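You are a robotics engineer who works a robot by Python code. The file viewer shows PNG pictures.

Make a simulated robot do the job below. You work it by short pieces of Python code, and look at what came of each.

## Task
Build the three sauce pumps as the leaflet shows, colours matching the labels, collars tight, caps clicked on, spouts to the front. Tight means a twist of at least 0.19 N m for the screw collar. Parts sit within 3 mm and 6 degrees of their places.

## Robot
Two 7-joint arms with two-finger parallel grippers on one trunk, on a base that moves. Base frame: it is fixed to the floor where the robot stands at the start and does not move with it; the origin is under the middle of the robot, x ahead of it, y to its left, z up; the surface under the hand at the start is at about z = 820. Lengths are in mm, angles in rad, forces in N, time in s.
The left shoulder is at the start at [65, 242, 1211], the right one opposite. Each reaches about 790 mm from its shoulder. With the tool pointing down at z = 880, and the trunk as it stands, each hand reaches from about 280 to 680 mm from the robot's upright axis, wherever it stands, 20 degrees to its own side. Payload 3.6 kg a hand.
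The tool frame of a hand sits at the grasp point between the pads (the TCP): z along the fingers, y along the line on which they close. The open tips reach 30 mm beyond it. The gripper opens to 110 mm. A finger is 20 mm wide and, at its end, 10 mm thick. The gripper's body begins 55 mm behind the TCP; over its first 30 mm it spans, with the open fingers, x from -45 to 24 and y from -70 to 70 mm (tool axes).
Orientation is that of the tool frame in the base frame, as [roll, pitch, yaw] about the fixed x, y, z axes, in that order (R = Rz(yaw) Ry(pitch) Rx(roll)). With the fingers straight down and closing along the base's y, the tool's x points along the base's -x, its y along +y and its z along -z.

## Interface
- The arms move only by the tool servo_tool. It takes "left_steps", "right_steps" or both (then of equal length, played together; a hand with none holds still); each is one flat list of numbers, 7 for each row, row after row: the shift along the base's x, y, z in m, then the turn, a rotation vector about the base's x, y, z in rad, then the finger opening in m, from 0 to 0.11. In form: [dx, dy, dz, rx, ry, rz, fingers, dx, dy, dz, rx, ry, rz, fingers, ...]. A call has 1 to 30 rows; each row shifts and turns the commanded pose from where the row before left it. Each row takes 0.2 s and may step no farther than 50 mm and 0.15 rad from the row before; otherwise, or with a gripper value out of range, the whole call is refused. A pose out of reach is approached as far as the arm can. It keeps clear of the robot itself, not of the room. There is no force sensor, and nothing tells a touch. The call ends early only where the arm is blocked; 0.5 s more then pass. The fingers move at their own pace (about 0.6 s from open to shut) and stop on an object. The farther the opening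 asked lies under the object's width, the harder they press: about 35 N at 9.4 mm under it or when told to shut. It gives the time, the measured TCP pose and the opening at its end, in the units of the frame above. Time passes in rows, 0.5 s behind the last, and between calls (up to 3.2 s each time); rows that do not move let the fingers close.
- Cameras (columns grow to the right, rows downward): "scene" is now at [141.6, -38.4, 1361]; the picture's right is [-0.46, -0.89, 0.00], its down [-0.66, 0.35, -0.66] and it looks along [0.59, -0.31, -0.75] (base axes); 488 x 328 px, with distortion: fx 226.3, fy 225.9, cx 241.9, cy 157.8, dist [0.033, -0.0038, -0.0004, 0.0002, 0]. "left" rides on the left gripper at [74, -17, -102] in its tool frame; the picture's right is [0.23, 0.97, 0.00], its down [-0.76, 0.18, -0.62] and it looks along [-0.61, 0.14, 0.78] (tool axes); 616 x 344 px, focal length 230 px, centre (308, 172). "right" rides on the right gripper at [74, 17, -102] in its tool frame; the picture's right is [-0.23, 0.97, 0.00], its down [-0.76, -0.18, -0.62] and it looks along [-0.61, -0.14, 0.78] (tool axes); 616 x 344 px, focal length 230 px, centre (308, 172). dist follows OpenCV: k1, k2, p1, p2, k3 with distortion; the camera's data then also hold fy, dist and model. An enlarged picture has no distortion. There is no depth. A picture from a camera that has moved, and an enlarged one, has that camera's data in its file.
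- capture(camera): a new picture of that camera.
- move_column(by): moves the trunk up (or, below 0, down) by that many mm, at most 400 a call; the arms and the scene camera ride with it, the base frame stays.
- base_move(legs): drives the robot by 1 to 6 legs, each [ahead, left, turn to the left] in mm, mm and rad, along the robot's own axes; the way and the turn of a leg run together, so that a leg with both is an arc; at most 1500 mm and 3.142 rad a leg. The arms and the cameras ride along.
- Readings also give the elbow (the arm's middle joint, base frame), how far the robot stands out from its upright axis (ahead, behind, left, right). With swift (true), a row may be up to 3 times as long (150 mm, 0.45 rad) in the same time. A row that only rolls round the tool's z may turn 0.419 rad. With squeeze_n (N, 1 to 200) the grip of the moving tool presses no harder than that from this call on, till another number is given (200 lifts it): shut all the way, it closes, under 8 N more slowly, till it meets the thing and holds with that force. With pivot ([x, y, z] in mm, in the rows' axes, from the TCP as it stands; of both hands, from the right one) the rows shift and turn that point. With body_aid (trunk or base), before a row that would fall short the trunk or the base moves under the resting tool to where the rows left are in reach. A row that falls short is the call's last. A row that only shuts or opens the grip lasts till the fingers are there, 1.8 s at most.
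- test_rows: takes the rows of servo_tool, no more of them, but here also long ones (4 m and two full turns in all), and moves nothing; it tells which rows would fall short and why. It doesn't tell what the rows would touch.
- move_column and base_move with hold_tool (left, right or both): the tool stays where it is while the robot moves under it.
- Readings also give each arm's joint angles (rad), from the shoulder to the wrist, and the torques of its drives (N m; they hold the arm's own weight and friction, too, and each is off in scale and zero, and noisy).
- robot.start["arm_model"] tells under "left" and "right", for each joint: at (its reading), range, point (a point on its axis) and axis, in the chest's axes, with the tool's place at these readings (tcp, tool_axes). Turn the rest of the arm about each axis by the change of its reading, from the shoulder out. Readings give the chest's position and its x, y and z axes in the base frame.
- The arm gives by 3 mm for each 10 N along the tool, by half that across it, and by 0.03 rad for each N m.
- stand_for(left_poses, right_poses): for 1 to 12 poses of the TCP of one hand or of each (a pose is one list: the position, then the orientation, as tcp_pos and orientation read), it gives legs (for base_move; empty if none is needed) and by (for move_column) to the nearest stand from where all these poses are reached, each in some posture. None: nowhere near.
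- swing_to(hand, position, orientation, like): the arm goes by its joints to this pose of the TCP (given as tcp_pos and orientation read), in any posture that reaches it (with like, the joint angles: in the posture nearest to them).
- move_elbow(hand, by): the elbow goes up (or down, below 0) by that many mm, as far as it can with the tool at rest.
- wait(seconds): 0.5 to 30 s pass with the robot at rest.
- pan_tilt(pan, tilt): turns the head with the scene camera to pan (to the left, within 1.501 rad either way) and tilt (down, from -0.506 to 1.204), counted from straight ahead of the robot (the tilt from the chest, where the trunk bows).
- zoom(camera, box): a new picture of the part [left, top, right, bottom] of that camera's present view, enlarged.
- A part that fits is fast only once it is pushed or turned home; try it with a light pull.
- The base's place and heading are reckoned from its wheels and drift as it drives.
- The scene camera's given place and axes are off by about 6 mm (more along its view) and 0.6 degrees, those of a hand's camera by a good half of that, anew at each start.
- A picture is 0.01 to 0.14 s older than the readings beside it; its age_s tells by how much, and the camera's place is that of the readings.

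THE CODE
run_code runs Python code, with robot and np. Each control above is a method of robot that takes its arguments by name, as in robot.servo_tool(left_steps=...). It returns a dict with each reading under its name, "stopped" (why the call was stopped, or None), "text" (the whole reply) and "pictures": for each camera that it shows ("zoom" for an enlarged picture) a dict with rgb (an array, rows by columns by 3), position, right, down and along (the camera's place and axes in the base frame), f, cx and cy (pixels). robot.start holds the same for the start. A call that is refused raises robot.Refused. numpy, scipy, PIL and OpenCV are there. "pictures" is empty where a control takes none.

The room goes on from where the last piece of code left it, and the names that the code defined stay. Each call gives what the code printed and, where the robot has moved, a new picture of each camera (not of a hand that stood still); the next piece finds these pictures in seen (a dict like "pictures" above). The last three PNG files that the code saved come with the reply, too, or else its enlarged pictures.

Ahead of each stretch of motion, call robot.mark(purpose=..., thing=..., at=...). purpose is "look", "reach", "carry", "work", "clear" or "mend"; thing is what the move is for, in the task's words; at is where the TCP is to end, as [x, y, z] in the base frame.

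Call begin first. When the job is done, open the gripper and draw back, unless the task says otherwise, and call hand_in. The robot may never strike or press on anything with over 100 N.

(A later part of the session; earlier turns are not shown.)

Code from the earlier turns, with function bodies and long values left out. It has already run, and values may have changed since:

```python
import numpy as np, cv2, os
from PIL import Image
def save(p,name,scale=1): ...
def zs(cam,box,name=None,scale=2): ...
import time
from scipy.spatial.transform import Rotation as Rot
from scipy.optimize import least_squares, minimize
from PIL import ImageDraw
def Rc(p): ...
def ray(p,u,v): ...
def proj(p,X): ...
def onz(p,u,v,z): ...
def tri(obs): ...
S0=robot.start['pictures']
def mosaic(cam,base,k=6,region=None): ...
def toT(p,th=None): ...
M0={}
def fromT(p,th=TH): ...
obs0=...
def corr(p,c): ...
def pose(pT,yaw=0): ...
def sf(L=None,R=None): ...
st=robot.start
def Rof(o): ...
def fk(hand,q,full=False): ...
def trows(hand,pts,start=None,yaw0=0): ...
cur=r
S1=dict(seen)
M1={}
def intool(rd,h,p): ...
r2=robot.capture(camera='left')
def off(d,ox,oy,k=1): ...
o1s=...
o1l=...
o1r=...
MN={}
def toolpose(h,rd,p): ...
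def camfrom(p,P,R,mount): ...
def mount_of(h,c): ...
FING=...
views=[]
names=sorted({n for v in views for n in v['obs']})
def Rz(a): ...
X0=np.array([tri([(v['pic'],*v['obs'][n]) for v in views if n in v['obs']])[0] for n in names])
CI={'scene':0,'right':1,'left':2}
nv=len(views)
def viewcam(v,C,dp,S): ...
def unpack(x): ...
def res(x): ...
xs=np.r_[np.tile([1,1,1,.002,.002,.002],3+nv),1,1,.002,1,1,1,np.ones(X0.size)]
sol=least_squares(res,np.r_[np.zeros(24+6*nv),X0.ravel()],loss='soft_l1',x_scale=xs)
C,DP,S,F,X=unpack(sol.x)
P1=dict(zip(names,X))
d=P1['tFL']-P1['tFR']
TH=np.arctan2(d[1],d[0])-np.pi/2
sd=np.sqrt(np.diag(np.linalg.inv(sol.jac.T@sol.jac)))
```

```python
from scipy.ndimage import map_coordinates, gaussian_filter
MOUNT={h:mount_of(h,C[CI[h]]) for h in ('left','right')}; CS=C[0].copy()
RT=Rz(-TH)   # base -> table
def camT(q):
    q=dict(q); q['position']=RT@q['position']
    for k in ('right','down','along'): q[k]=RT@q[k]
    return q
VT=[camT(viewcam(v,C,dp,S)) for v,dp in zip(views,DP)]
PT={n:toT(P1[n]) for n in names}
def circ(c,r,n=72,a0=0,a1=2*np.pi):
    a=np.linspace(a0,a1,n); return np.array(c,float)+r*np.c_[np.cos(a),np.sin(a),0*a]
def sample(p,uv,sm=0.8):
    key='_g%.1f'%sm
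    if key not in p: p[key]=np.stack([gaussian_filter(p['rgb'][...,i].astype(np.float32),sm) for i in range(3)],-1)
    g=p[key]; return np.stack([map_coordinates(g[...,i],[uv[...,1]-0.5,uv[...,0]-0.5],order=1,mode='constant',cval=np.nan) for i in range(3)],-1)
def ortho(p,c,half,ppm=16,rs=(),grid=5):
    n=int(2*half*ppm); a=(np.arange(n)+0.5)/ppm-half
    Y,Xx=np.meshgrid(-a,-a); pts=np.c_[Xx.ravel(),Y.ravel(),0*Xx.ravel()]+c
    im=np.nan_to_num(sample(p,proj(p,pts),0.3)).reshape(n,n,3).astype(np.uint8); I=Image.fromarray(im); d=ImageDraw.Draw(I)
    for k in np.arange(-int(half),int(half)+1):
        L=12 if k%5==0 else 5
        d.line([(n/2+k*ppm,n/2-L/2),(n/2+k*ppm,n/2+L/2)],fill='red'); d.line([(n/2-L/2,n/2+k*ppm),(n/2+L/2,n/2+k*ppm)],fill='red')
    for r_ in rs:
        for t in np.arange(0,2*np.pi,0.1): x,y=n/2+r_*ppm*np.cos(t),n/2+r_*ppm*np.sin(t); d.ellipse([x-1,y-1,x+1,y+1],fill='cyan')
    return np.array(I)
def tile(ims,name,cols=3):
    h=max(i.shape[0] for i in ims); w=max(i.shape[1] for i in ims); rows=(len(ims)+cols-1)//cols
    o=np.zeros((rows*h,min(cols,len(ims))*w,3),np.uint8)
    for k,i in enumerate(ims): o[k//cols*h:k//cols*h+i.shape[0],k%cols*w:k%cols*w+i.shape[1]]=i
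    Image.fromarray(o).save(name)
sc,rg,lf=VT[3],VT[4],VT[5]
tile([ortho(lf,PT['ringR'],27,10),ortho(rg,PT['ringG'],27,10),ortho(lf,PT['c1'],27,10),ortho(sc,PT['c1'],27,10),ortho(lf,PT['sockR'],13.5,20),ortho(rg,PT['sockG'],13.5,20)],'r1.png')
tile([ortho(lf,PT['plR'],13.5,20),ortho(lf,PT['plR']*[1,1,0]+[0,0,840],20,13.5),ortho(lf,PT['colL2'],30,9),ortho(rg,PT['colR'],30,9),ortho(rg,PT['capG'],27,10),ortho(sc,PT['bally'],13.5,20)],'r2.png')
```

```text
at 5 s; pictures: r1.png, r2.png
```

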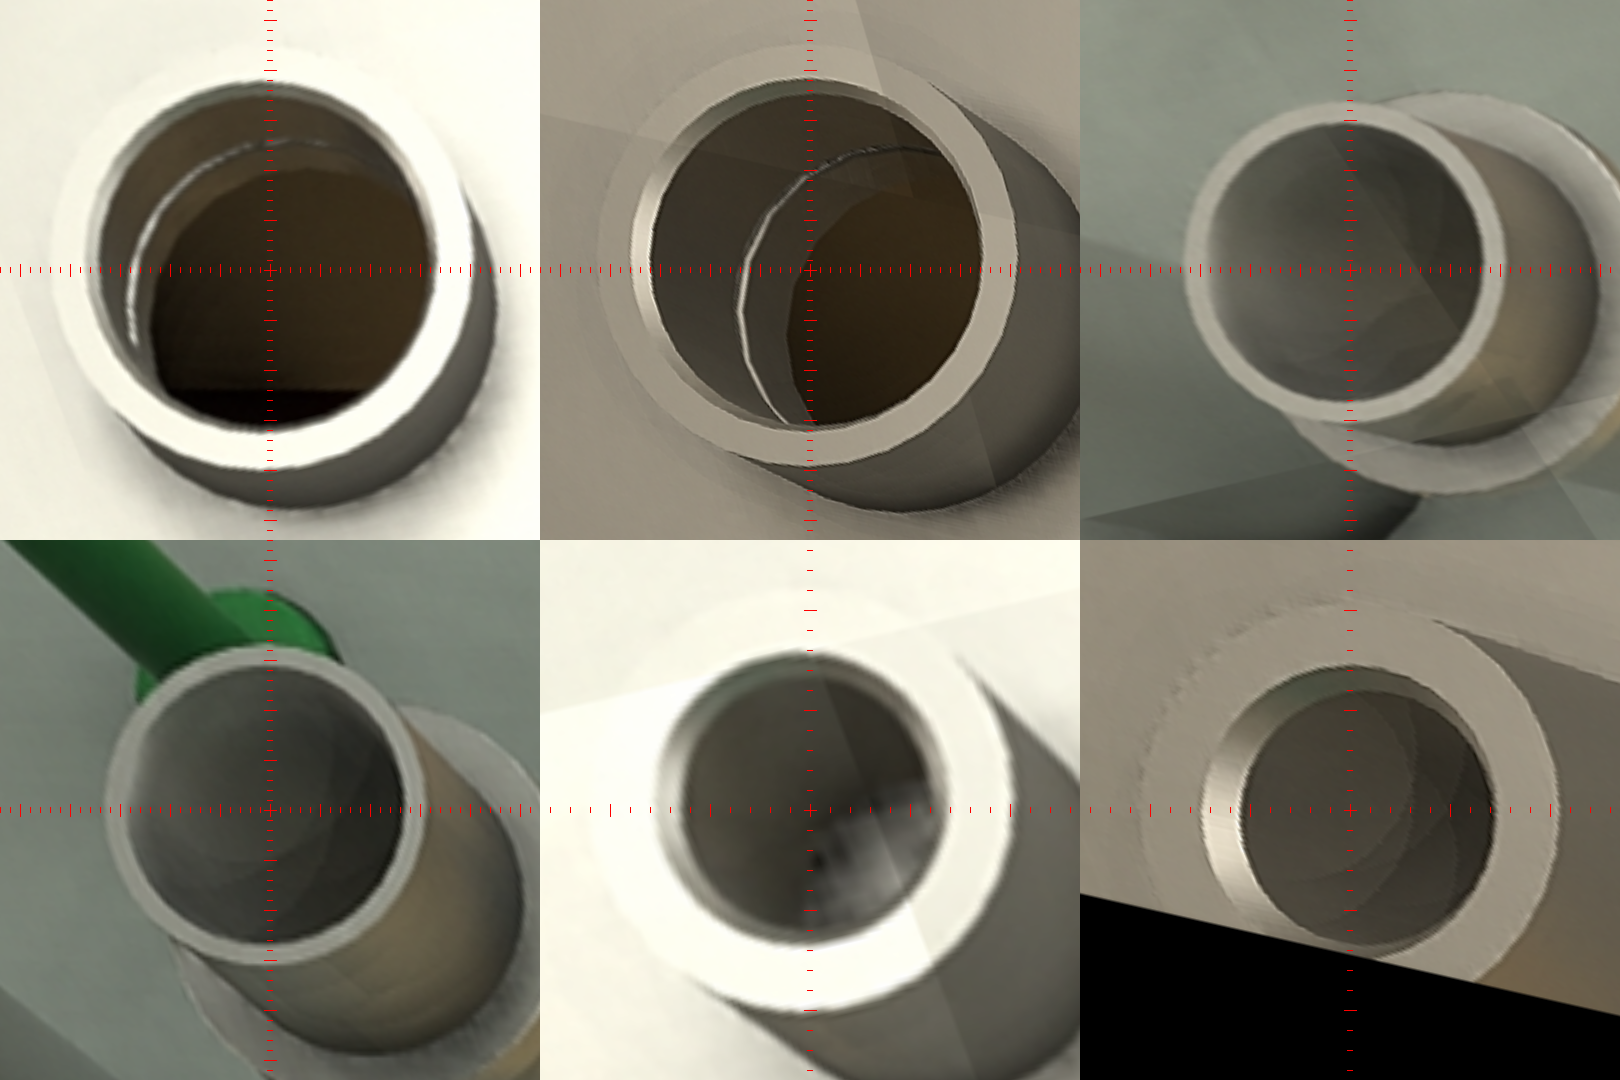

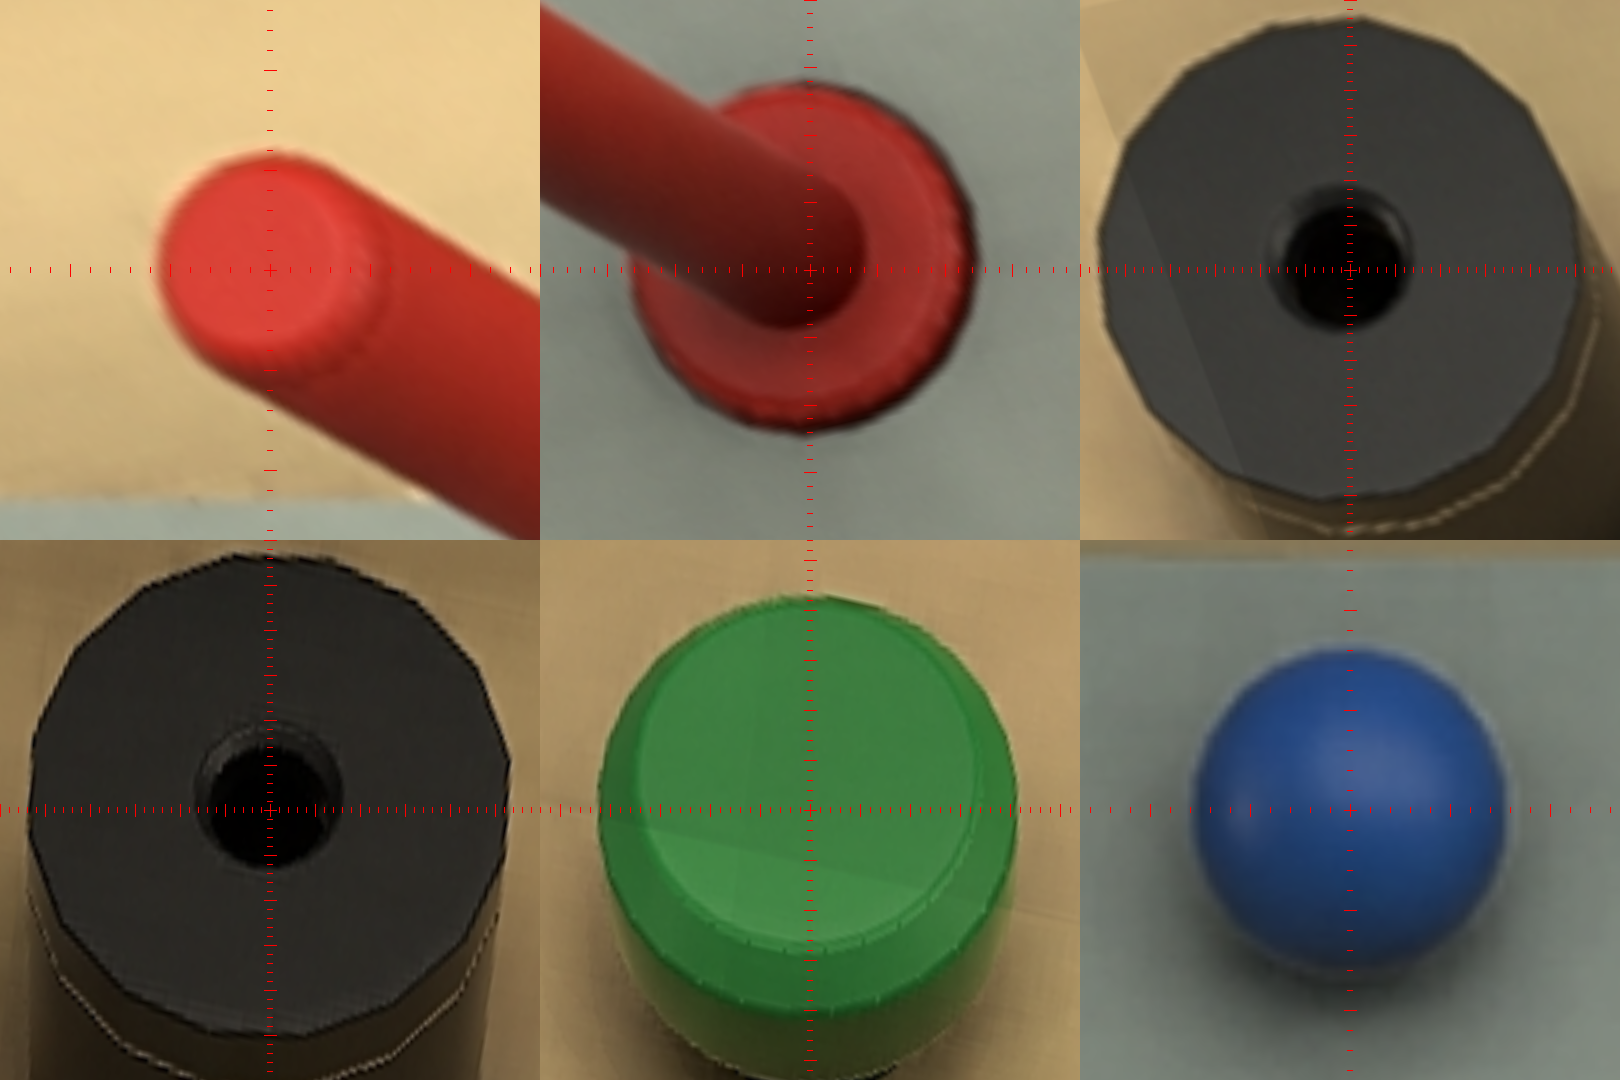

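```python
def mosaic(cam,base,k=4,region=None):
    H,W=base['rgb'].shape[:2]
    x0,y0,x1,y1=region or (0,0,W,H)
    w,h=W/k,H/k
    if x1-x0<w: x0=min(max((x0+x1-w)/2,0),W-w); x1=x0+w
    if y1-y0<h: y0=min(max((y0+y1-h)/2,0),H-h); y1=y0+h
    f=base['f']*k; sz=(int((x1-x0)*k),int((y1-y0)*k))
    acc=np.zeros((sz[1],sz[0],3),np.float32); ws=np.zeros((sz[1],sz[0]),np.float32)
    cx=(base['cx']-x0)*k; cy=(base['cy']-y0)*k
    nx=int(np.ceil((x1-x0-w)/(w*0.88)-1e-6))+1; ny=int(np.ceil((y1-y0-h)/(h*0.85)-1e-6))+1
    for j in range(ny):
        for i in range(nx):
            a=x0+(x1-x0-w)*i/max(nx-1,1); b=y0+(y1-y0-h)*j/max(ny-1,1)
            z=robot.zoom(camera=cam,box=[float(max(a,0)),float(max(b,0)),float(min(a+w,W)),float(min(b+h,H))])['pictures']['zoom']
            sc_=f/z['f']; M=np.array([[sc_,0,cx-sc_*z['cx']],[0,sc_,cy-sc_*z['cy']]])
            hh,ww=z['rgb'].shape[:2]
            wt=np.outer(np.clip(np.minimum(np.arange(hh),np.arange(hh)[::-1])-1,0,45),np.clip(np.minimum(np.arange(ww),np.arange(ww)[::-1])-1,0,60)).astype(np.float32)
            wi=cv2.warpAffine(z['rgb'].astype(np.float32),M,sz,flags=cv2.INTER_CUBIC,borderMode=cv2.BORDER_REPLICATE); m=cv2.warpAffine(wt,M,sz,flags=cv2.INTER_LINEAR)
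            acc+=wi*m[...,None]; ws+=m
    out=np.clip(acc/np.maximum(ws,1e-6)[...,None],0,255).astype(np.uint8)
    return dict(rgb=out,position=z['position'],right=z['right'],down=z['down'],along=z['along'],f=f,cx=cx,cy=cy)
def rays(p,uv):
    d=np.c_[(uv[:,0]-p['cx'])/p['f'],(uv[:,1]-p['cy'])/p['f'],np.ones(len(uv))]@Rc(p); return d/np.linalg.norm(d,axis=1)[:,None]
def onplane(p,uv,ax,val):
    d=rays(p,uv); o=p['position']; return o+d*((val-o[ax])/d[:,ax])[:,None]
def edges(p,pts,nrm,w=1.0,pol=0,thr=2.5,sm=0.8):
    """search for the edge along nrm (3D) within +-w mm of pts; returns uv, ok"""
    n=41; t=np.linspace(-w,w,n); Q=pts[:,None]+t[None,:,None]*nrm[:,None]
    uv=proj(p,Q.reshape(-1,3)).reshape(len(pts),n,2); I=sample(p,uv,sm)
    step=np.linalg.norm(uv[:,-1]-uv[:,0],axis=1)/(n-1)
    g=np.gradient(I,axis=1)/step[:,None,None]
    m=np.sqrt((g**2).mean(-1)) if pol==0 else pol*g.mean(-1)
    H,W=p['rgb'].shape[:2]
    ok=np.isfinite(m).all(1)&(uv[...,0].min(1)>6)&(uv[...,1].min(1)>6)&(uv[...,0].max(1)<W-6)&(uv[...,1].max(1)<H-6)&(((pts-p['position'])@p['along'])>10)
    m=np.nan_to_num(m); m=gaussian_filter(m,(0,max(0.5,0.5/np.median(step))),mode='nearest'); k=m.argmax(1); ok&=(k>1)&(k<n-2)&(m.max(1)>thr)
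    k=np.clip(k,1,n-2); i=np.arange(len(pts)); a,b,c=m[i,k-1],m[i,k],m[i,k+1]; dk=np.clip(0.5*(a-c)/np.minimum(a-2*b+c,-1e-9),-1,1)
    tt=t[k]+dk*(t[1]-t[0]); return proj(p,pts+tt[:,None]*nrm),ok
def hitbox(o,X,lo,hi):
    d=X-o; d=np.where(np.abs(d)<1e-9,1e-9,d); t1=(np.array(lo)-o)/d; t2=(np.array(hi)-o)/d
    a=np.minimum(t1,t2).max(1); b=np.maximum(t1,t2).min(1); return (a<b)&(a<0.995)&(b>0)
def hitcyl(o,X,c,r,z0,z1):
    d=X-o; zz=np.linspace(z0,z1,max(3,int(abs(z1-z0)/2))); t=(zz[None]-o[2])/d[:,2:3]
    Q=o[None,None,:2]+t[...,None]*d[:,None,:2]; return ((np.linalg.norm(Q-np.array(c[:2]),axis=-1)<r)&(t>0)&(t<0.99)).any(1)
def hidden(p,X):
    hid=np.zeros(len(X),bool)
    if 'tool' in p:
        P,R,gap=p['tool']; o=(p['position']-P)@R; Y=(X-P)@R; g=gap/2
        hid|=hitbox(o,Y,[-50,-75,-100],[26,75,-53])
        for sy in (-1,1):
            hid|=hitbox(o,Y,[-11.5,min(sy*(g-1),sy*(g+16)),-60],[11.5,max(sy*(g-1),sy*(g+16)),31.5])
            hid|=hitbox(o,Y,[-13,min(sy*(g-1),sy*(g+23)),-60],[13,max(sy*(g-1),sy*(g+23)),5])
        for (r_,z0,z1) in p.get('held',[]): hid|=hitcyl(o,Y,(0,0),r_,z0,z1)
    for (c,r_,z0,z1) in p.get('occ',[]): hid|=hitcyl(p['position'],X,c,r_,z0,z1)
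    return hid
def circ_edges(p,c,r,w=1.0,pol=0,side=0,n=90,thr=2.5,hide=True):
    a=np.linspace(0,2*np.pi,n,endpoint=False); N=np.c_[np.cos(a),np.sin(a),0*a]; pts=np.array(c,float)+r*N
    uv,ok=edges(p,pts,N,w,pol,thr)
    if hide: ok&=~hidden(p,pts)
    if side:
        v=(p['position']-c)[:2]; v=v/np.linalg.norm(v); ok&=side*(N[:,:2]@v)>0.05
    return uv[ok]
def fitc(p,c,specs,w=(1.5,0.6),freer=False,freez=False,verbose=True):
    """specs: list of (r,dz,pol,side); fits the centre of coaxial level circles"""
    c=np.array(c,float); dr=0.
    for ww in w:
        E=[circ_edges(p,c+[0,0,dz],r_+dr,ww,pol,side) for r_,dz,pol,side in specs]
        def rs(x):
            o=[np.linalg.norm(onplane(p,e,2,c[2]+sp[1]+x[3]*freez)[:,:2]-x[:2],axis=1)-sp[0]-x[2]*freer for e,sp in zip(E,specs) if len(e)]
            return np.r_[np.concatenate(o),x[2:]*1e-3]
        so=least_squares(rs,[c[0],c[1],dr,0],loss='cauchy',f_scale=0.15); c=np.array([so.x[0],so.x[1],c[2]+so.x[3]*freez]); dr=so.x[2]*freer
    p.setdefault('dots',[]).extend(E)
    if verbose: print('  fit',c,'dr %.2f'%dr,'n',[len(e) for e in E],'med %.2f'%np.median(np.abs(so.fun)))
    return c
def show(p,name=None,curves=(),crop=None,scale=1,rot=False):
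    I=Image.fromarray(p['rgb']); x0=y0=0
    if crop is not None: x0,y0=int(crop[0]),int(crop[1]); I=I.crop([int(v) for v in crop])
    if scale!=1: I=I.resize((int(I.width*scale),int(I.height*scale)),Image.LANCZOS)
    d=ImageDraw.Draw(I)
    for cv in curves: d.line([tuple(x) for x in (proj(p,cv)-[x0,y0])*scale],fill='cyan')
    for e in p.get('dots',[]):
        for x,y in (e-[x0,y0])*scale: d.ellipse([x-1,y-1,x+1,y+1],fill='magenta')
    if rot: I=I.rotate(180)
    if name: I.save(name)
    return np.array(I)
# ---- model of the box
G=dict(xf=558.9,xb=703.8,yl=169.3,yr=-210.8,zt=941.5,xr=653.,yc=-20.7,zr=953.3,xs=583.3,zs=965.7,ri=17.5,ro=21.,si=7.3,so=10.3,lt=917.5,lb=869.4,xl=558.5,sp=125.,a=0.)
def feats(G):
    Fs=[]
    for k in (1,0,-1):
        y=G['yc']+k*G['sp']
        Fs+=[('ri%d'%k,'c',(G['xr'],y,G['zr']),G['ri'],1,0),('ro%d'%k,'c',(G['xr'],y,G['zr']),G['ro'],-1,1),('si%d'%k,'c',(G['xs'],y,G['zs']),G['si'],1,0),('so%d'%k,'c',(G['xs'],y,G['zs']),G['so'],-1,1)]
        Fs+=[('lt%d'%k,'l',0,G['xl'],2,G['lt'],(y-46,y+46)),('lb%d'%k,'l',0,G['xl'],2,G['lb'],(y-46,y+46)),('ll%d'%k,'l',0,G['xl'],1,y+50,(873,914)),('lr%d'%k,'l',0,G['xl'],1,y-50,(873,914))]
    Fs+=[('ef','l',2,G['zt'],0,G['xf'],(-205,164)),('eb','l',2,G['zt'],0,G['xb'],(-205,164)),('el','l',2,G['zt'],1,G['yl'],(563,700)),('er','l',2,G['zt'],1,G['yr'],(563,700))]
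    return Fs
def boxedges(p,w=1.0,skip=()):
    E={}
    p2=p
    occ=[((G['xs'],G['yc']+k*125),11.5,942,966.5) for k in (1,0,-1)]+[((G['xr'],G['yc']+k*125),22.5,942,955) for k in (1,0,-1)]
    for f in feats(G):
        if f[0] in skip or f[0][:2] in skip: continue
        if f[1]=='c': e=circ_edges(p,np.array(f[2]),f[3],w,f[4],f[5],n=60 if f[3]>15 else 40,thr=4)
        else:
            _,_,pa,pv,na,nv_,rg_=f; la=3-pa-na; n=int((rg_[1]-rg_[0])/6); pts=np.zeros((n,3)); pts[:,pa]=pv; pts[:,na]=nv_; pts[:,la]=np.linspace(*rg_,n); N=np.zeros((n,3)); N[:,na]=1
            if pa==0 and (G['xl']-p['position'][0])<0.2*(p['position'][2]-900): continue
            uv,ok=edges(p,pts,N,w*(2 if pa==0 and na==2 else 1),0,4); ok&=~hidden(p,pts)
            if pa==2:
                for (c,r_,z0,z1) in occ: ok&=~hitcyl(p['position'],pts,c,r_,z0,z1)
            e=uv[ok]
        if len(e)>=4: E[f[0]]=e
    return E
def boxres(p,E,G):
    """residuals in milliradians as seen from the camera"""
    out=[]; o=p['position']
    for f in feats(G):
        if f[0] not in E: continue
        e=E[f[0]]
        if f[1]=='c':
            X=onplane(p,e,2,f[2][2]); v=X-f[2]; rr=np.linalg.norm(v,axis=1); N=v/rr[:,None]; Tn=np.cross([0,0,1],N); err=rr-f[3]
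        else:
            _,_,pa,pv,na,nv_,rg_=f; X=onplane(p,e,pa,pv); err=X[:,na]-nv_; N=np.tile(np.eye(3)[na],(len(e),1)); Tn=np.tile(np.eye(3)[3-pa-na],(len(e),1))
        D=X-o; dist=np.linalg.norm(D,axis=1); m=np.cross(D,Tn); m/=np.linalg.norm(m,axis=1)[:,None]
        out.append(1000*err*np.abs((m*N).sum(1))/dist)
    return np.concatenate(out) if out else np.zeros(0)
for v,q in zip(views,VT):
    if v['cam']!='scene':
        P,R=v['pose']; Rm=np.array([q['right'],q['down'],q['along']]); Rt=Rm.T@MOUNT[v['cam']][1]
        q['tool']=(q['position']-Rt@MOUNT[v['cam']][0],Rt,110)
    v['E']=boxedges(q,1.3); rr=boxres(q,v['E'],G); print(v['cam'],len(rr),np.median(np.abs(rr)))
    q['dots']=list(v['E'].values())
show(VT[5],'r1.png',crop=(800,0,2500,900)); show(VT[3],'r2.png',crop=(780,620,1920,1150),scale=1.5)
```

```text
scene 625 0.44139786159461286
right 399 1.0271716806730975
left 399 0.5422238036032158
scene 663 0.4509785713474344
right 160 0.8368157254707387
left 518 0.8542087632538988
at 5 s; pictures: r1.png, r2.png
```

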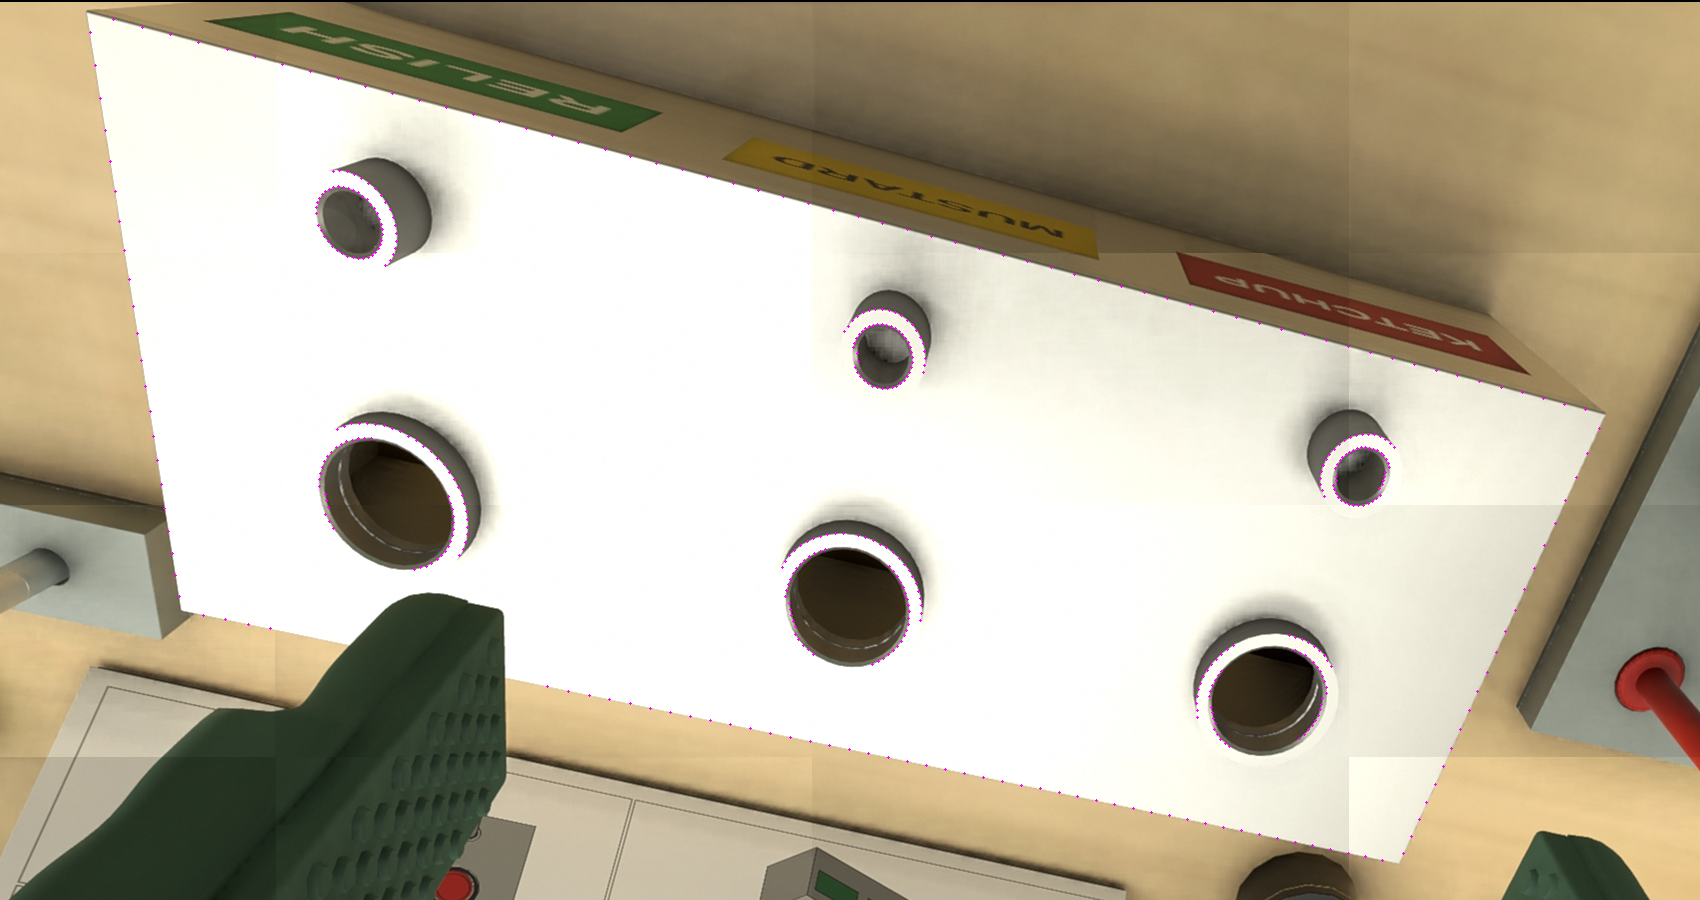

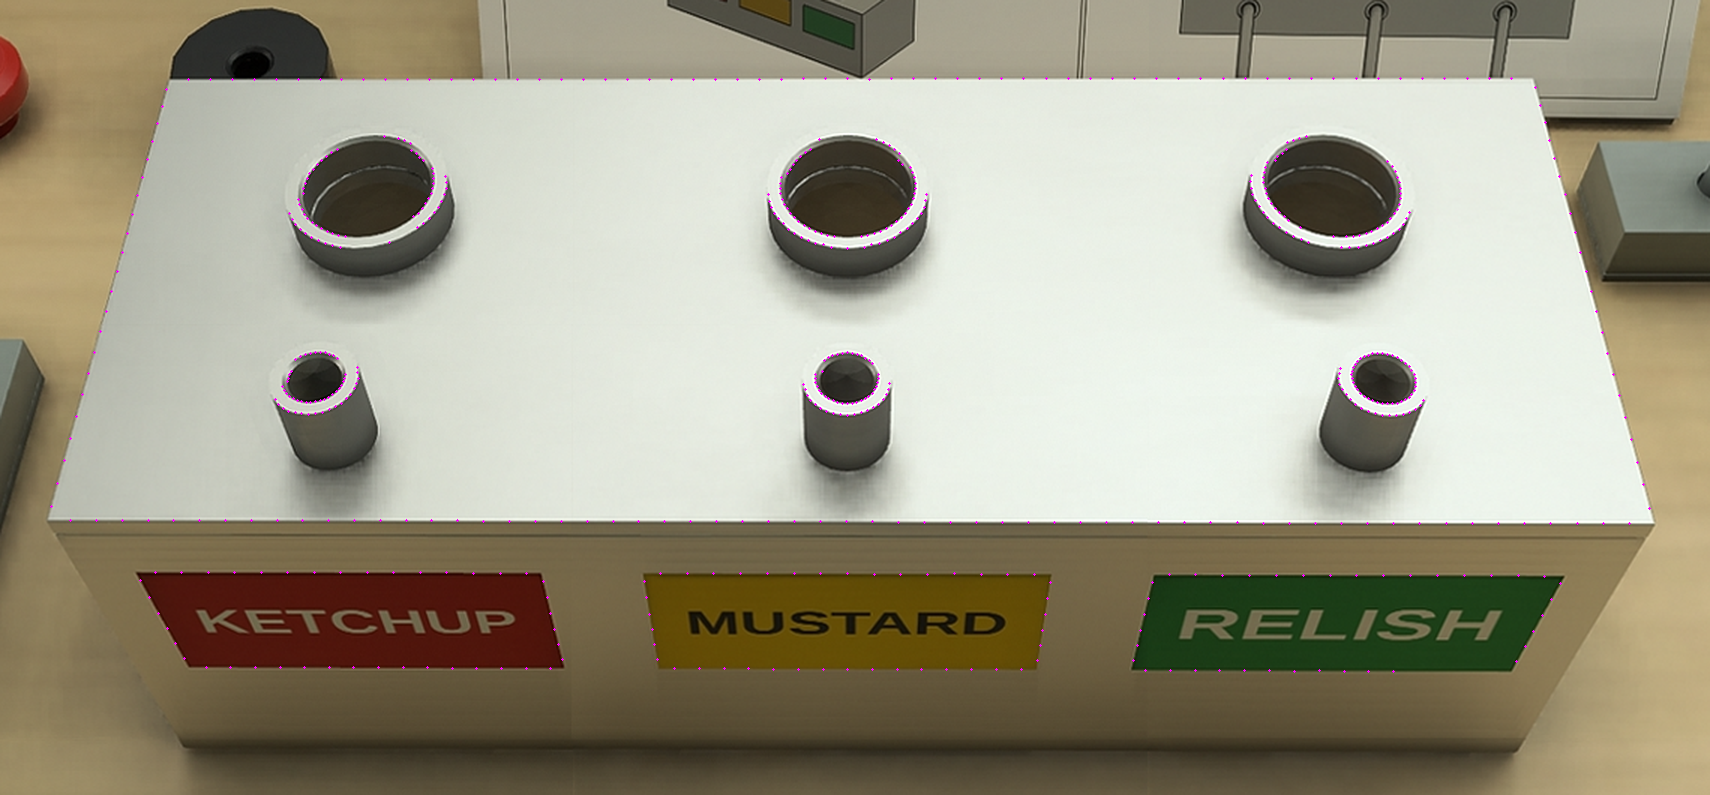

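```python
GK=['xf','xb','yl','yr','zt','xr','yc','zr','xs','zs','ri','ro','si','so','lt','lb','xl','sp']
boxnames=[n for n in names if n[0] in 'KMR' or n[:2] in ('tF','tB') or n[:4] in ('ring','sock')]
pn=[n for n in names if n not in boxnames]
for v,dp in zip(views,DP): v['dp']=dp.copy()
STAND={0:S.copy(),1:np.zeros(3)}
def vcam(v,C,dp,S,TH):
    c=C[CI[v['cam']]]; p={k:v['pic'][k] for k in ('f','cx','cy','position','right','down','along')}
    if v['cam']=='scene': q=corr(p,c+dp)
    else:
        P,R=v['pose']; q=camfrom(p,P+dp[:3],Rot.from_rotvec(dp[3:]).as_matrix()@R,mount_of(v['cam'],c))
    R=Rz(-TH)@Rz(S[2]); q['position']=R@q['position']+Rz(-TH)@[S[0],S[1],0]
    for k in ('right','down','along'): q[k]=R@q[k]
    return q
FOBS=[(h,sx,sy,110,M1[h],uv) for h in FING for (sx,sy),uv in FING[h]]
def BA(verbose=True):
    global C,F,TH,G,PT,MOUNT,CS,RT
    from scipy.sparse import lil_matrix
    nv=len(views); sk=[k for k in STAND if k!=1]
    x0=np.r_[C.ravel(),F,TH,[G[k] for k in GK],np.concatenate([STAND[k] for k in sk]),np.concatenate([PT[n] for n in pn]),np.concatenate([v['dp'] for v in views])]
    ng=len(x0)-6*nv
    xs=np.r_[np.tile([1,1,1,.002,.002,.002],3),1,1,1,.002,np.ones(len(GK)),np.tile([1,1,.002],len(sk)),np.ones(3*len(pn)),np.tile([1,1,1,.002,.002,.002],nv)]
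    def un(x):
        i=22+len(GK); j=i+3*len(sk)
        return x[:18].reshape(3,6),x[18:21],x[21],dict(G,**dict(zip(GK,x[22:i]))),{1:np.zeros(3),**dict(zip(sk,x[i:j].reshape(-1,3)))},dict(zip(pn,x[j:ng].reshape(-1,3))),x[ng:].reshape(-1,6)
    def rs(x,parts=False):
        C,F,TH,G_,ST,PX,DP=un(x); out=[]
        for v,dp in zip(views,DP):
            q=vcam(v,C,dp,ST[v['stand']],TH); ns=[n for n in v['obs'] if n in PX]; o=[]
            if ns: o.append(((proj(q,[PX[n] for n in ns])-np.array([v['obs'][n] for n in ns]))/1.5).ravel())
            e=boxres(q,v['E'],G_); e=np.sign(e)*np.sqrt(np.log1p((e/0.6)**2))*0.6/1.2; o.append(e)
            o.append(dp[:3]/0.45); o.append(dp[3:]/0.0008); out.append(np.concatenate(o))
        o=list(C[0,:3]/5)+list(C[0,3:]/0.008)
        for h in ('right','left'): c=C[CI[h]]; o+=list(c[:3]/3)+list(c[3:]/0.004)
        for h,sx,sy,gap,pic,uv in FOBS:
            q=camfrom({k:pic[k] for k in ('f','cx','cy')},np.zeros(3),np.eye(3),mount_of(h,C[CI[h]]))
            o+=list((proj(q,[sx*(10+F[0]),sy*(gap/2+F[1]),30+F[2]])[0]-uv)/(1.0*pic['f']/1380))
        o+=[F[0]/0.5,F[1]/1.5,F[2]/0.5]
        for k in sk: o+=list(ST[k]/[10,10,0.02])
        for grp in (['c1','c2','c3'],['plR','plG','plY'],['rFL','rFR','rBR'],['colL','colL2','colR'],['srFL','srFR','srBL'],['bFL','bFR']):
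            for n in grp[1:]: o.append((PX[n][2]-PX[grp[0]][2])/0.15)
        o+=[(PX['bFL'][0]-G_['xf'])/.3,(PX['bFR'][0]-G_['xf'])/.3,(PX['bFL'][1]-G_['yl'])/.3,(PX['bFR'][1]-G_['yr'])/.3]
        out.append(np.array(o)); return out if parts else np.concatenate(out)
    L=[len(a) for a in rs(x0,True)]; own=np.repeat(np.arange(nv+1),L)
    def jac(x):
        f0=rs(x); J=np.zeros((len(f0),len(x)))
        for i in range(ng):
            d=np.zeros(len(x)); d[i]=xs[i]*1e-3; J[:,i]=(rs(x+d)-f0)/d[i]
        for k in range(6):
            d=np.zeros(len(x)); d[ng+k::6]=xs[ng+k]*1e-3; df=(rs(x+d)-f0)/(xs[ng+k]*1e-3)
            for j in range(nv): J[own==j,ng+6*j+k]=df[own==j]
        return J
    so=least_squares(rs,x0,jac=jac,x_scale=xs,max_nfev=12)
    C,F,TH,G,ST,PX,DP=un(so.x); STAND.update(ST); PT.update(PX); RT=Rz(-TH)
    for v,dp in zip(views,DP): v['dp']=dp.copy()
    MOUNT={h:mount_of(h,C[CI[h]]) for h in ('left','right')}; CS=C[0].copy()
    if verbose:
        sd=un(np.sqrt(np.diag(np.linalg.inv(so.jac.T@so.jac))))
        print('TH %.5f'%TH,'F',F,sd[1]); print(np.c_[C[:,:3],np.degrees(C[:,3:]),sd[0][:,:3],np.degrees(sd[0][:,3:])]); print({k:round(float(G[k]),2) for k in GK})
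        for v in views:
            q=vcam(v,C,v['dp'],STAND[v['stand']],TH); print(v['cam'],v.get('tag',''),RT@v['dp'][:3],RT@v['dp'][3:]*1000,'med %.2f'%np.median(np.abs(np.r_[boxres(q,v['E'],G),0])))
t=time.time(); BA(); print(time.time()-t)
for n in pn: print(n,PT[n],end='; ')
```

```text
TH -0.40345 F [-0.21  1.5   0.01] [0.1  0.55 0.49]
[[-2.75 -1.06 -0.1   0.24  0.7   0.04  0.64  0.73  1.4   0.07  0.06  0.05]
 [-3.21  0.29  4.51  0.12 -0.17  0.11  0.72  0.25  1.25  0.08  0.06  0.04]
 [ 0.36  1.59 -3.28  0.12 -0.07 -0.03  0.74  0.23  1.31  0.07  0.05  0.04]]
{'xf': 558.51, 'xb': 703.15, 'yl': 169.1, 'yr': -210.8, 'zt': 943.31, 'xr': 652.99, 'yc': -20.81, 'zr': 955.61, 'xs': 582.93, 'zs': 967.67, 'ri': 17.41, 'ro': 20.94, 'si': 7.3, 'so': 10.51, 'lt': 920.49, 'lb': 870.72, 'xl': 557.62, 'sp': 125.14}
scene  [ 0.19 -0.22  0.11] [-0.16 -0.07 -0.23] med 0.10
right  [-0.48  0.26 -0.39] [-0.2  -0.05  0.71] med 0.15
left  [ 0.2  -0.16  0.62] [-0.23  0.11 -0.31] med 0.13
scene  [-0.21  0.2  -0.11] [0.15 0.2  0.24] med 0.10
right  [ 0.14 -0.17  0.13] [ 0.07 -0.14 -0.29] med 0.12
left  [ 0.19  0.11 -0.37] [ 0.49 -0.19  0.  ] med 0.12
51.283435344696045
bFL [558.43 168.78 821.33]; bFR [ 558.51 -210.73  821.34]; ballr [457.8   39.17 836.46]; bally [457.75 -20.81 836.97]; brBL [472.19  69.19 830.25]; brFL [443.14  69.02 829.65]; c1 [576.92 273.59 943.18]; c2 [577.13 348.55 943.19]; c3 [576.64 422.96 943.21]; capG [ 830.14 -379.62  843.08]; colL [981.25 249.36 853.08]; colL2 [797.44 184.06 853.08]; colR [ 936.29 -413.9   853.07]; plG [657.54 348.74 949.44]; plR [657.46 274.04 949.42]; plY [657.62 423.52 949.43]; rBR [687.58 240.22 842.07]; rFL [468.18 459.15 842.08]; rFR [468.1  239.63 842.07]; srBL [ 768.36 -271.78  846.  ]; srFL [ 728.86 -271.4   846.01]; srFR [ 728.65 -490.86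  846.03];
at 5 s; pictures: none, as the robot has not moved
```

```python
RD=Rof([np.pi,0,np.pi])
def Rt(yaw=0,pitch=0): return Rot.from_euler('z',yaw)*Rot.from_euler('y',-pitch)*RD
def readT(h,rd=None):
    rd=rd or cur; return RT@np.array(rd[h+'_tcp_pos']),Rot.from_matrix(RT)*Rof(rd[h+'_orientation'])
CMD={}
for v in views[4:6]:
    P,R=v['pose']; CMD[v['cam']]=[RT@P,Rot.from_matrix(RT@R),0.11]
def W(p,R=None,g=None,v=220,b=35): return dict(p=np.array(p,float),R=R,g=g,v=v,b=b)
def traj(h,wps,acc=450.,start=None,wmax=0.70):
    P0,R0,g0=start or CMD[h]; Ps=[P0]; Rs=[R0]; gs=[g0]
    for w in wps: Ps.append(w['p']); Rs.append(w['R'] if w['R'] is not None else Rs[-1]); gs.append(w['g'] if w['g'] is not None else gs[-1])
    n=len(wps); s=np.linspace(0,n,400*n+1); seg=np.minimum(s.astype(int),n-1); fr=s-seg; Ps=np.array(Ps)
    P=Ps[seg]+fr[:,None]*(Ps[seg+1]-Ps[seg]); L=np.linalg.norm(np.diff(Ps,axis=0),axis=1)
    for i in range(1,n):
        b=min(wps[i-1]['b'],0.5*L[i-1],0.5*L[i])
        if b<0.5: continue
        a0,a1=i-b/L[i-1],i+b/L[i]; m=(s>a0)&(s<a1); u=np.where(s[m]<i,0.5*(s[m]-a0)/(i-a0),0.5+0.5*(s[m]-i)/(a1-i))[:,None]
        A=Ps[i]+(Ps[i-1]-Ps[i])*b/L[i-1]; B=Ps[i]+(Ps[i+1]-Ps[i])*b/L[i]; P[m]=(1-u)**2*A+2*u*(1-u)*Ps[i]+u*u*B
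    rv=np.array([(Rs[i+1]*Rs[i].inv()).as_rotvec() for i in range(n)])
    ds=np.maximum(np.linalg.norm(np.diff(P,axis=0),axis=1),np.linalg.norm(rv[seg[:-1]],axis=1)/400*220/wmax)+1e-6
    vl=np.array([wps[k]['v'] for k in seg],float); vl[0]=vl[-1]=0
    for i in range(1,n):
        if wps[i-1]['b']<0.5: vl[400*i]=min(vl[400*i],15)
    for i in range(1,len(s)): vl[i]=min(vl[i],np.sqrt(vl[i-1]**2+2*acc*ds[i-1]))
    for i in range(len(s)-2,-1,-1): vl[i]=min(vl[i],np.sqrt(vl[i+1]**2+2*acc*ds[i]))
    t=np.r_[0,np.cumsum(ds/np.maximum((vl[1:]+vl[:-1])/2,1e-3))]; N=max(1,int(np.ceil(t[-1]/0.2-1e-6)))
    out=[]
    for k in range(1,N+1):
        tk=t[-1]*k/N; sk=np.interp(tk,t,s); i=min(int(sk),n-1)
        out.append([np.array([np.interp(tk,t,P[:,j]) for j in range(3)]),Rot.from_rotvec(rv[i]*(sk-i))*Rs[i],gs[i+1]])
    return out
def torows(h,tr,start=None):
    P,R,_=start or CMD[h]; rows=[]
    for p,r_,g in tr:
        rows.append([float(x) for x in np.r_[RT.T@(p-P)/1000,RT.T@(r_*R.inv()).as_rotvec(),g]]); P,R=p,r_
    return rows
LOG=[]
def report(h):
    P,R=readT(h); e=(R*CMD[h][1].inv()).as_rotvec()
    print(h,'t=%.1f'%cur['time_s'],'at',P,'err',P-CMD[h][0],'rot',(e*1000).round(0),'gap',cur[h+'_finger_gap'],'q',np.array(cur[h+'_joint angles']),'tq',np.array(cur[h+'_joint torques']))
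def play(quiet=False,test=True,**kw):
    global cur
    trs={h:list(kw.pop(h)) for h in ('left','right') if h in kw}; N=max(len(t) for t in trs.values())
    for h in trs: trs[h]+=[trs[h][-1]]*(N-len(trs[h]))
    nc=int(np.ceil(N/30)); sz=int(np.ceil(N/nc))
    for a in range(0,N,sz):
        args={h+'_steps':sum(torows(h,trs[h][a:a+sz]),[]) for h in trs}
        if test:
            tx=robot.test_rows(**args)['text']
            if 'every row is in reach' not in tx: print('TEST:',tx); raise RuntimeError('not in reach')
        cur=robot.servo_tool(**args,**kw)
        for h in trs: CMD[h]=list(trs[h][a:a+sz][-1]); LOG.append((h,list(CMD[h]),{k:v for k,v in cur.items() if k!='pictures'}))
        if cur['stopped'] or 'short' in cur['text']:
            print('STOPPED',cur['stopped'],cur['text']); raise RuntimeError('stopped')
    if not quiet:
        for h in trs: report(h)
def go(h,wps,**kw): play(**{h:traj(h,wps)},**kw)
def grip(h,g,**kw): play(**{h:[[CMD[h][0],CMD[h][1],g]]},test=False,**kw)
def mark(purpose,thing,p): robot.mark(purpose=purpose,thing=thing,at=[round(float(x),1) for x in RT.T@np.array(p,float)])
def look(h,k=4,region=(110,0,510,240),held=(),tag=''):
    m=mosaic(h,S0[h],k,region); P,R=toolpose(h,cur,m)
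    v=dict(cam=h,pic=m,obs={},stand=NOWSTAND,pose=(P,R),dp=np.zeros(6),E={},tag=tag,gap=cur[h+'_finger_gap'],held=list(held),cmd=list(CMD[h]))
    return v
NOWSTAND=1
def vpic(v):
    q=vcam(v,C,v['dp'],STAND[v['stand']],TH); q['rgb']=v['pic']['rgb']
    if v['cam']!='scene':
        R=Rc(q).T@MOUNT[v['cam']][1]; q['tool']=(q['position']-R@MOUNT[v['cam']][0],R,v.get('gap',110)); q['held']=v.get('held',[])
    q['occ']=v.get('occ',[])
    return q
mark('reach','first pump cylinder',(577.3,273.8,961))
go('left',[W((577.3,273.8,1015),Rt(),0.056)])
v=look('left',region=(60,0,560,240),tag='pre c1'); q=vpic(v)
c=fitc(q,PT['c1'],[(14,0,1,0),(16,0,-1,0)],freer=True)
c=fitc(q,PT['c1'],[(14,0,1,0),(16,0,-1,0)],freez=True)
print(q['tool'][0])
show(q,'r1.png',scale=0.85)
```

```text
left t=8.3 at [ 578.04  272.73 1016.8 ] err [ 0.74 -1.07  1.8 ] rot [3. 1. 3.] gap 55.2 q [ 1.99  1.1  -1.94  2.06  2.15 -1.7   1.45] tq [12.06 -1.01  6.96 -2.15  0.01 -0.33  0.12]
  fit [578.31 273.85 943.18] dr -0.05 n [90, 74] med 0.06
  fit [578.54 273.9  942.64] dr 0.00 n [90, 74] med 0.06
[ 577.9   272.97 1015.94]
at 8 s; pictures: scene, left, r1.png
```

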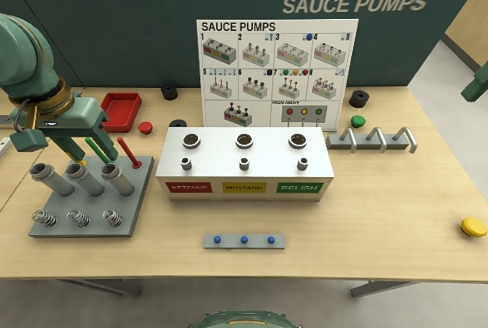

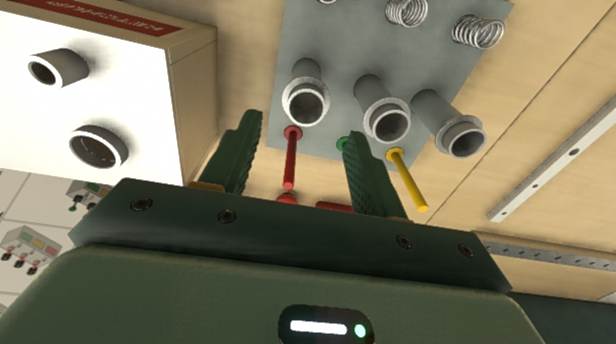

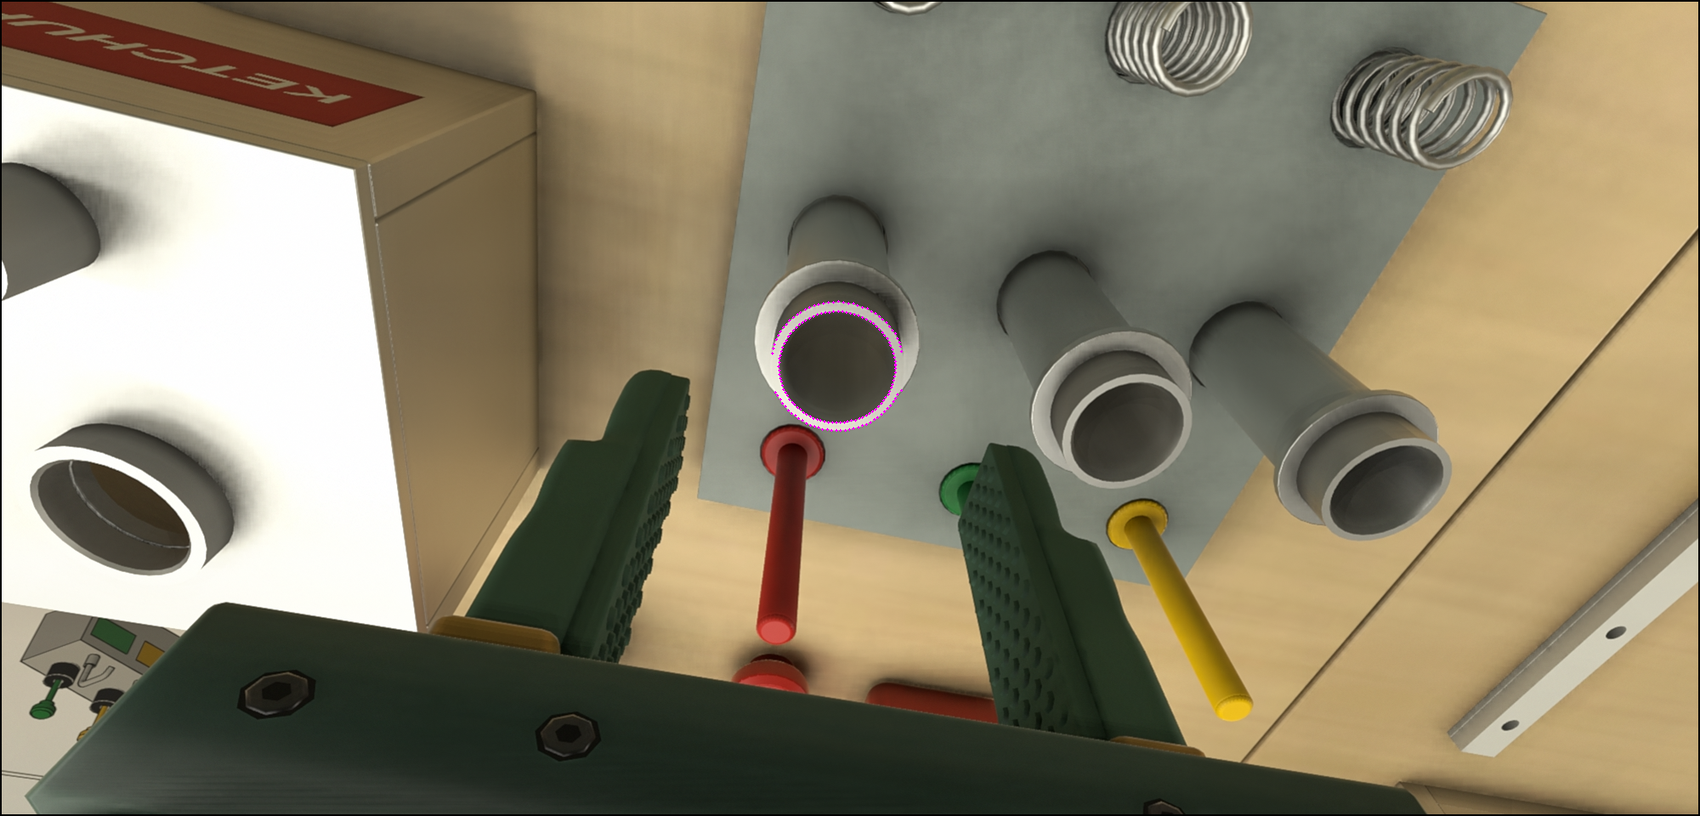

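```python
def locate(v,skip=(),ws=(2.5,1.0,0.6),verbose=True):
    for w in ws:
        q=vpic(v); v['E']=boxedges(q,w,skip)
        def rs(dp):
            e=boxres(vcam(v,C,dp,STAND[v['stand']],TH),v['E'],G); e=np.sign(e)*np.sqrt(np.log1p((e/0.8)**2))*0.8/1.2
            return np.r_[e,dp[:3]/0.6,dp[3:]/0.001]
        so=least_squares(rs,v['dp'],x_scale=[1,1,1,.002,.002,.002]); v['dp']=so.x
    q=vpic(v); q['dots']=list(v['E'].values())
    if verbose: print('  located: dp',RT@so.x[:3],RT@so.x[3:]*1000,'n',len(so.fun)-6,'med %.2f'%np.median(np.abs(np.r_[boxres(q,v['E'],G),0])),'tool',q['tool'][0] if 'tool' in q else '')
    return q
q=locate(v)
def fingcrops(v,name):
    h=v['cam']; q0=camfrom(v['pic'],np.zeros(3),np.eye(3),MOUNT[h]); tl=[]
    for sy in (-1,1):
        uv=proj(q0,[[sx*(10+F[0]),sy*(v['gap']/2+F[1]),30+F[2]] for sx in (1,-1)]); c=uv.mean(0).astype(int)
        q0['dots']=[uv]; print(uv,c-100); tl.append(show(q0,crop=(c[0]-100,c[1]-100,c[0]+100,c[1]+100),scale=4))
    tile(tl,name)
fingcrops(v,'r1.png')
for n in ('c1','c2','c3'):
    c=fitc(q,PT[n],[(14,0,1,0),(16,0,-1,0)],freez=True)
    fitc(q,c-[0,0,12],[(21,0,0,0)],w=(2,1,0.5),freer=True)
    fitc(q,c*[1,1,0]+[0,0,842],[(16.3,0,0,1)],w=(2,1,0.5))
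show(q,'r2.png',crop=(800,180,1750,700),scale=1.7)
```

```text
located: dp [-0.17  0.67 -0.73] [0.43 0.89 0.4 ] n 109 med 0.18 tool [ 577.73  273.64 1015.22]
[[810.88 444.97]
 [798.42 552.19]] [704 398]
[[1165.57  520.72]
 [1127.86  616.96]] [1046  468]
  fit [578.31 274.61 941.87] dr 0.00 n [90, 74] med 0.06
  fit [577.17 274.25 929.87] dr -0.49 n [73] med 0.03
  fit [577.71 273.96 842.  ] dr 0.00 n [36] med 0.09
  fit [578.33 349.95 941.89] dr 0.00 n [90, 81] med 0.07
  fit [577.46 348.52 929.89] dr -0.16 n [54] med 0.07
  fit [577.95 349.19 842.  ] dr 0.00 n [29] med 0.08
  fit [578.47 425.59 941.54] dr 0.00 n [82, 39] med 0.05
  fit [577.34 422.75 929.54] dr -0.23 n [61] med 0.08
  fit [577.9  424.41 842.  ] dr 0.00 n [40] med 0.09
at 8 s; pictures: r1.png, r2.png
```

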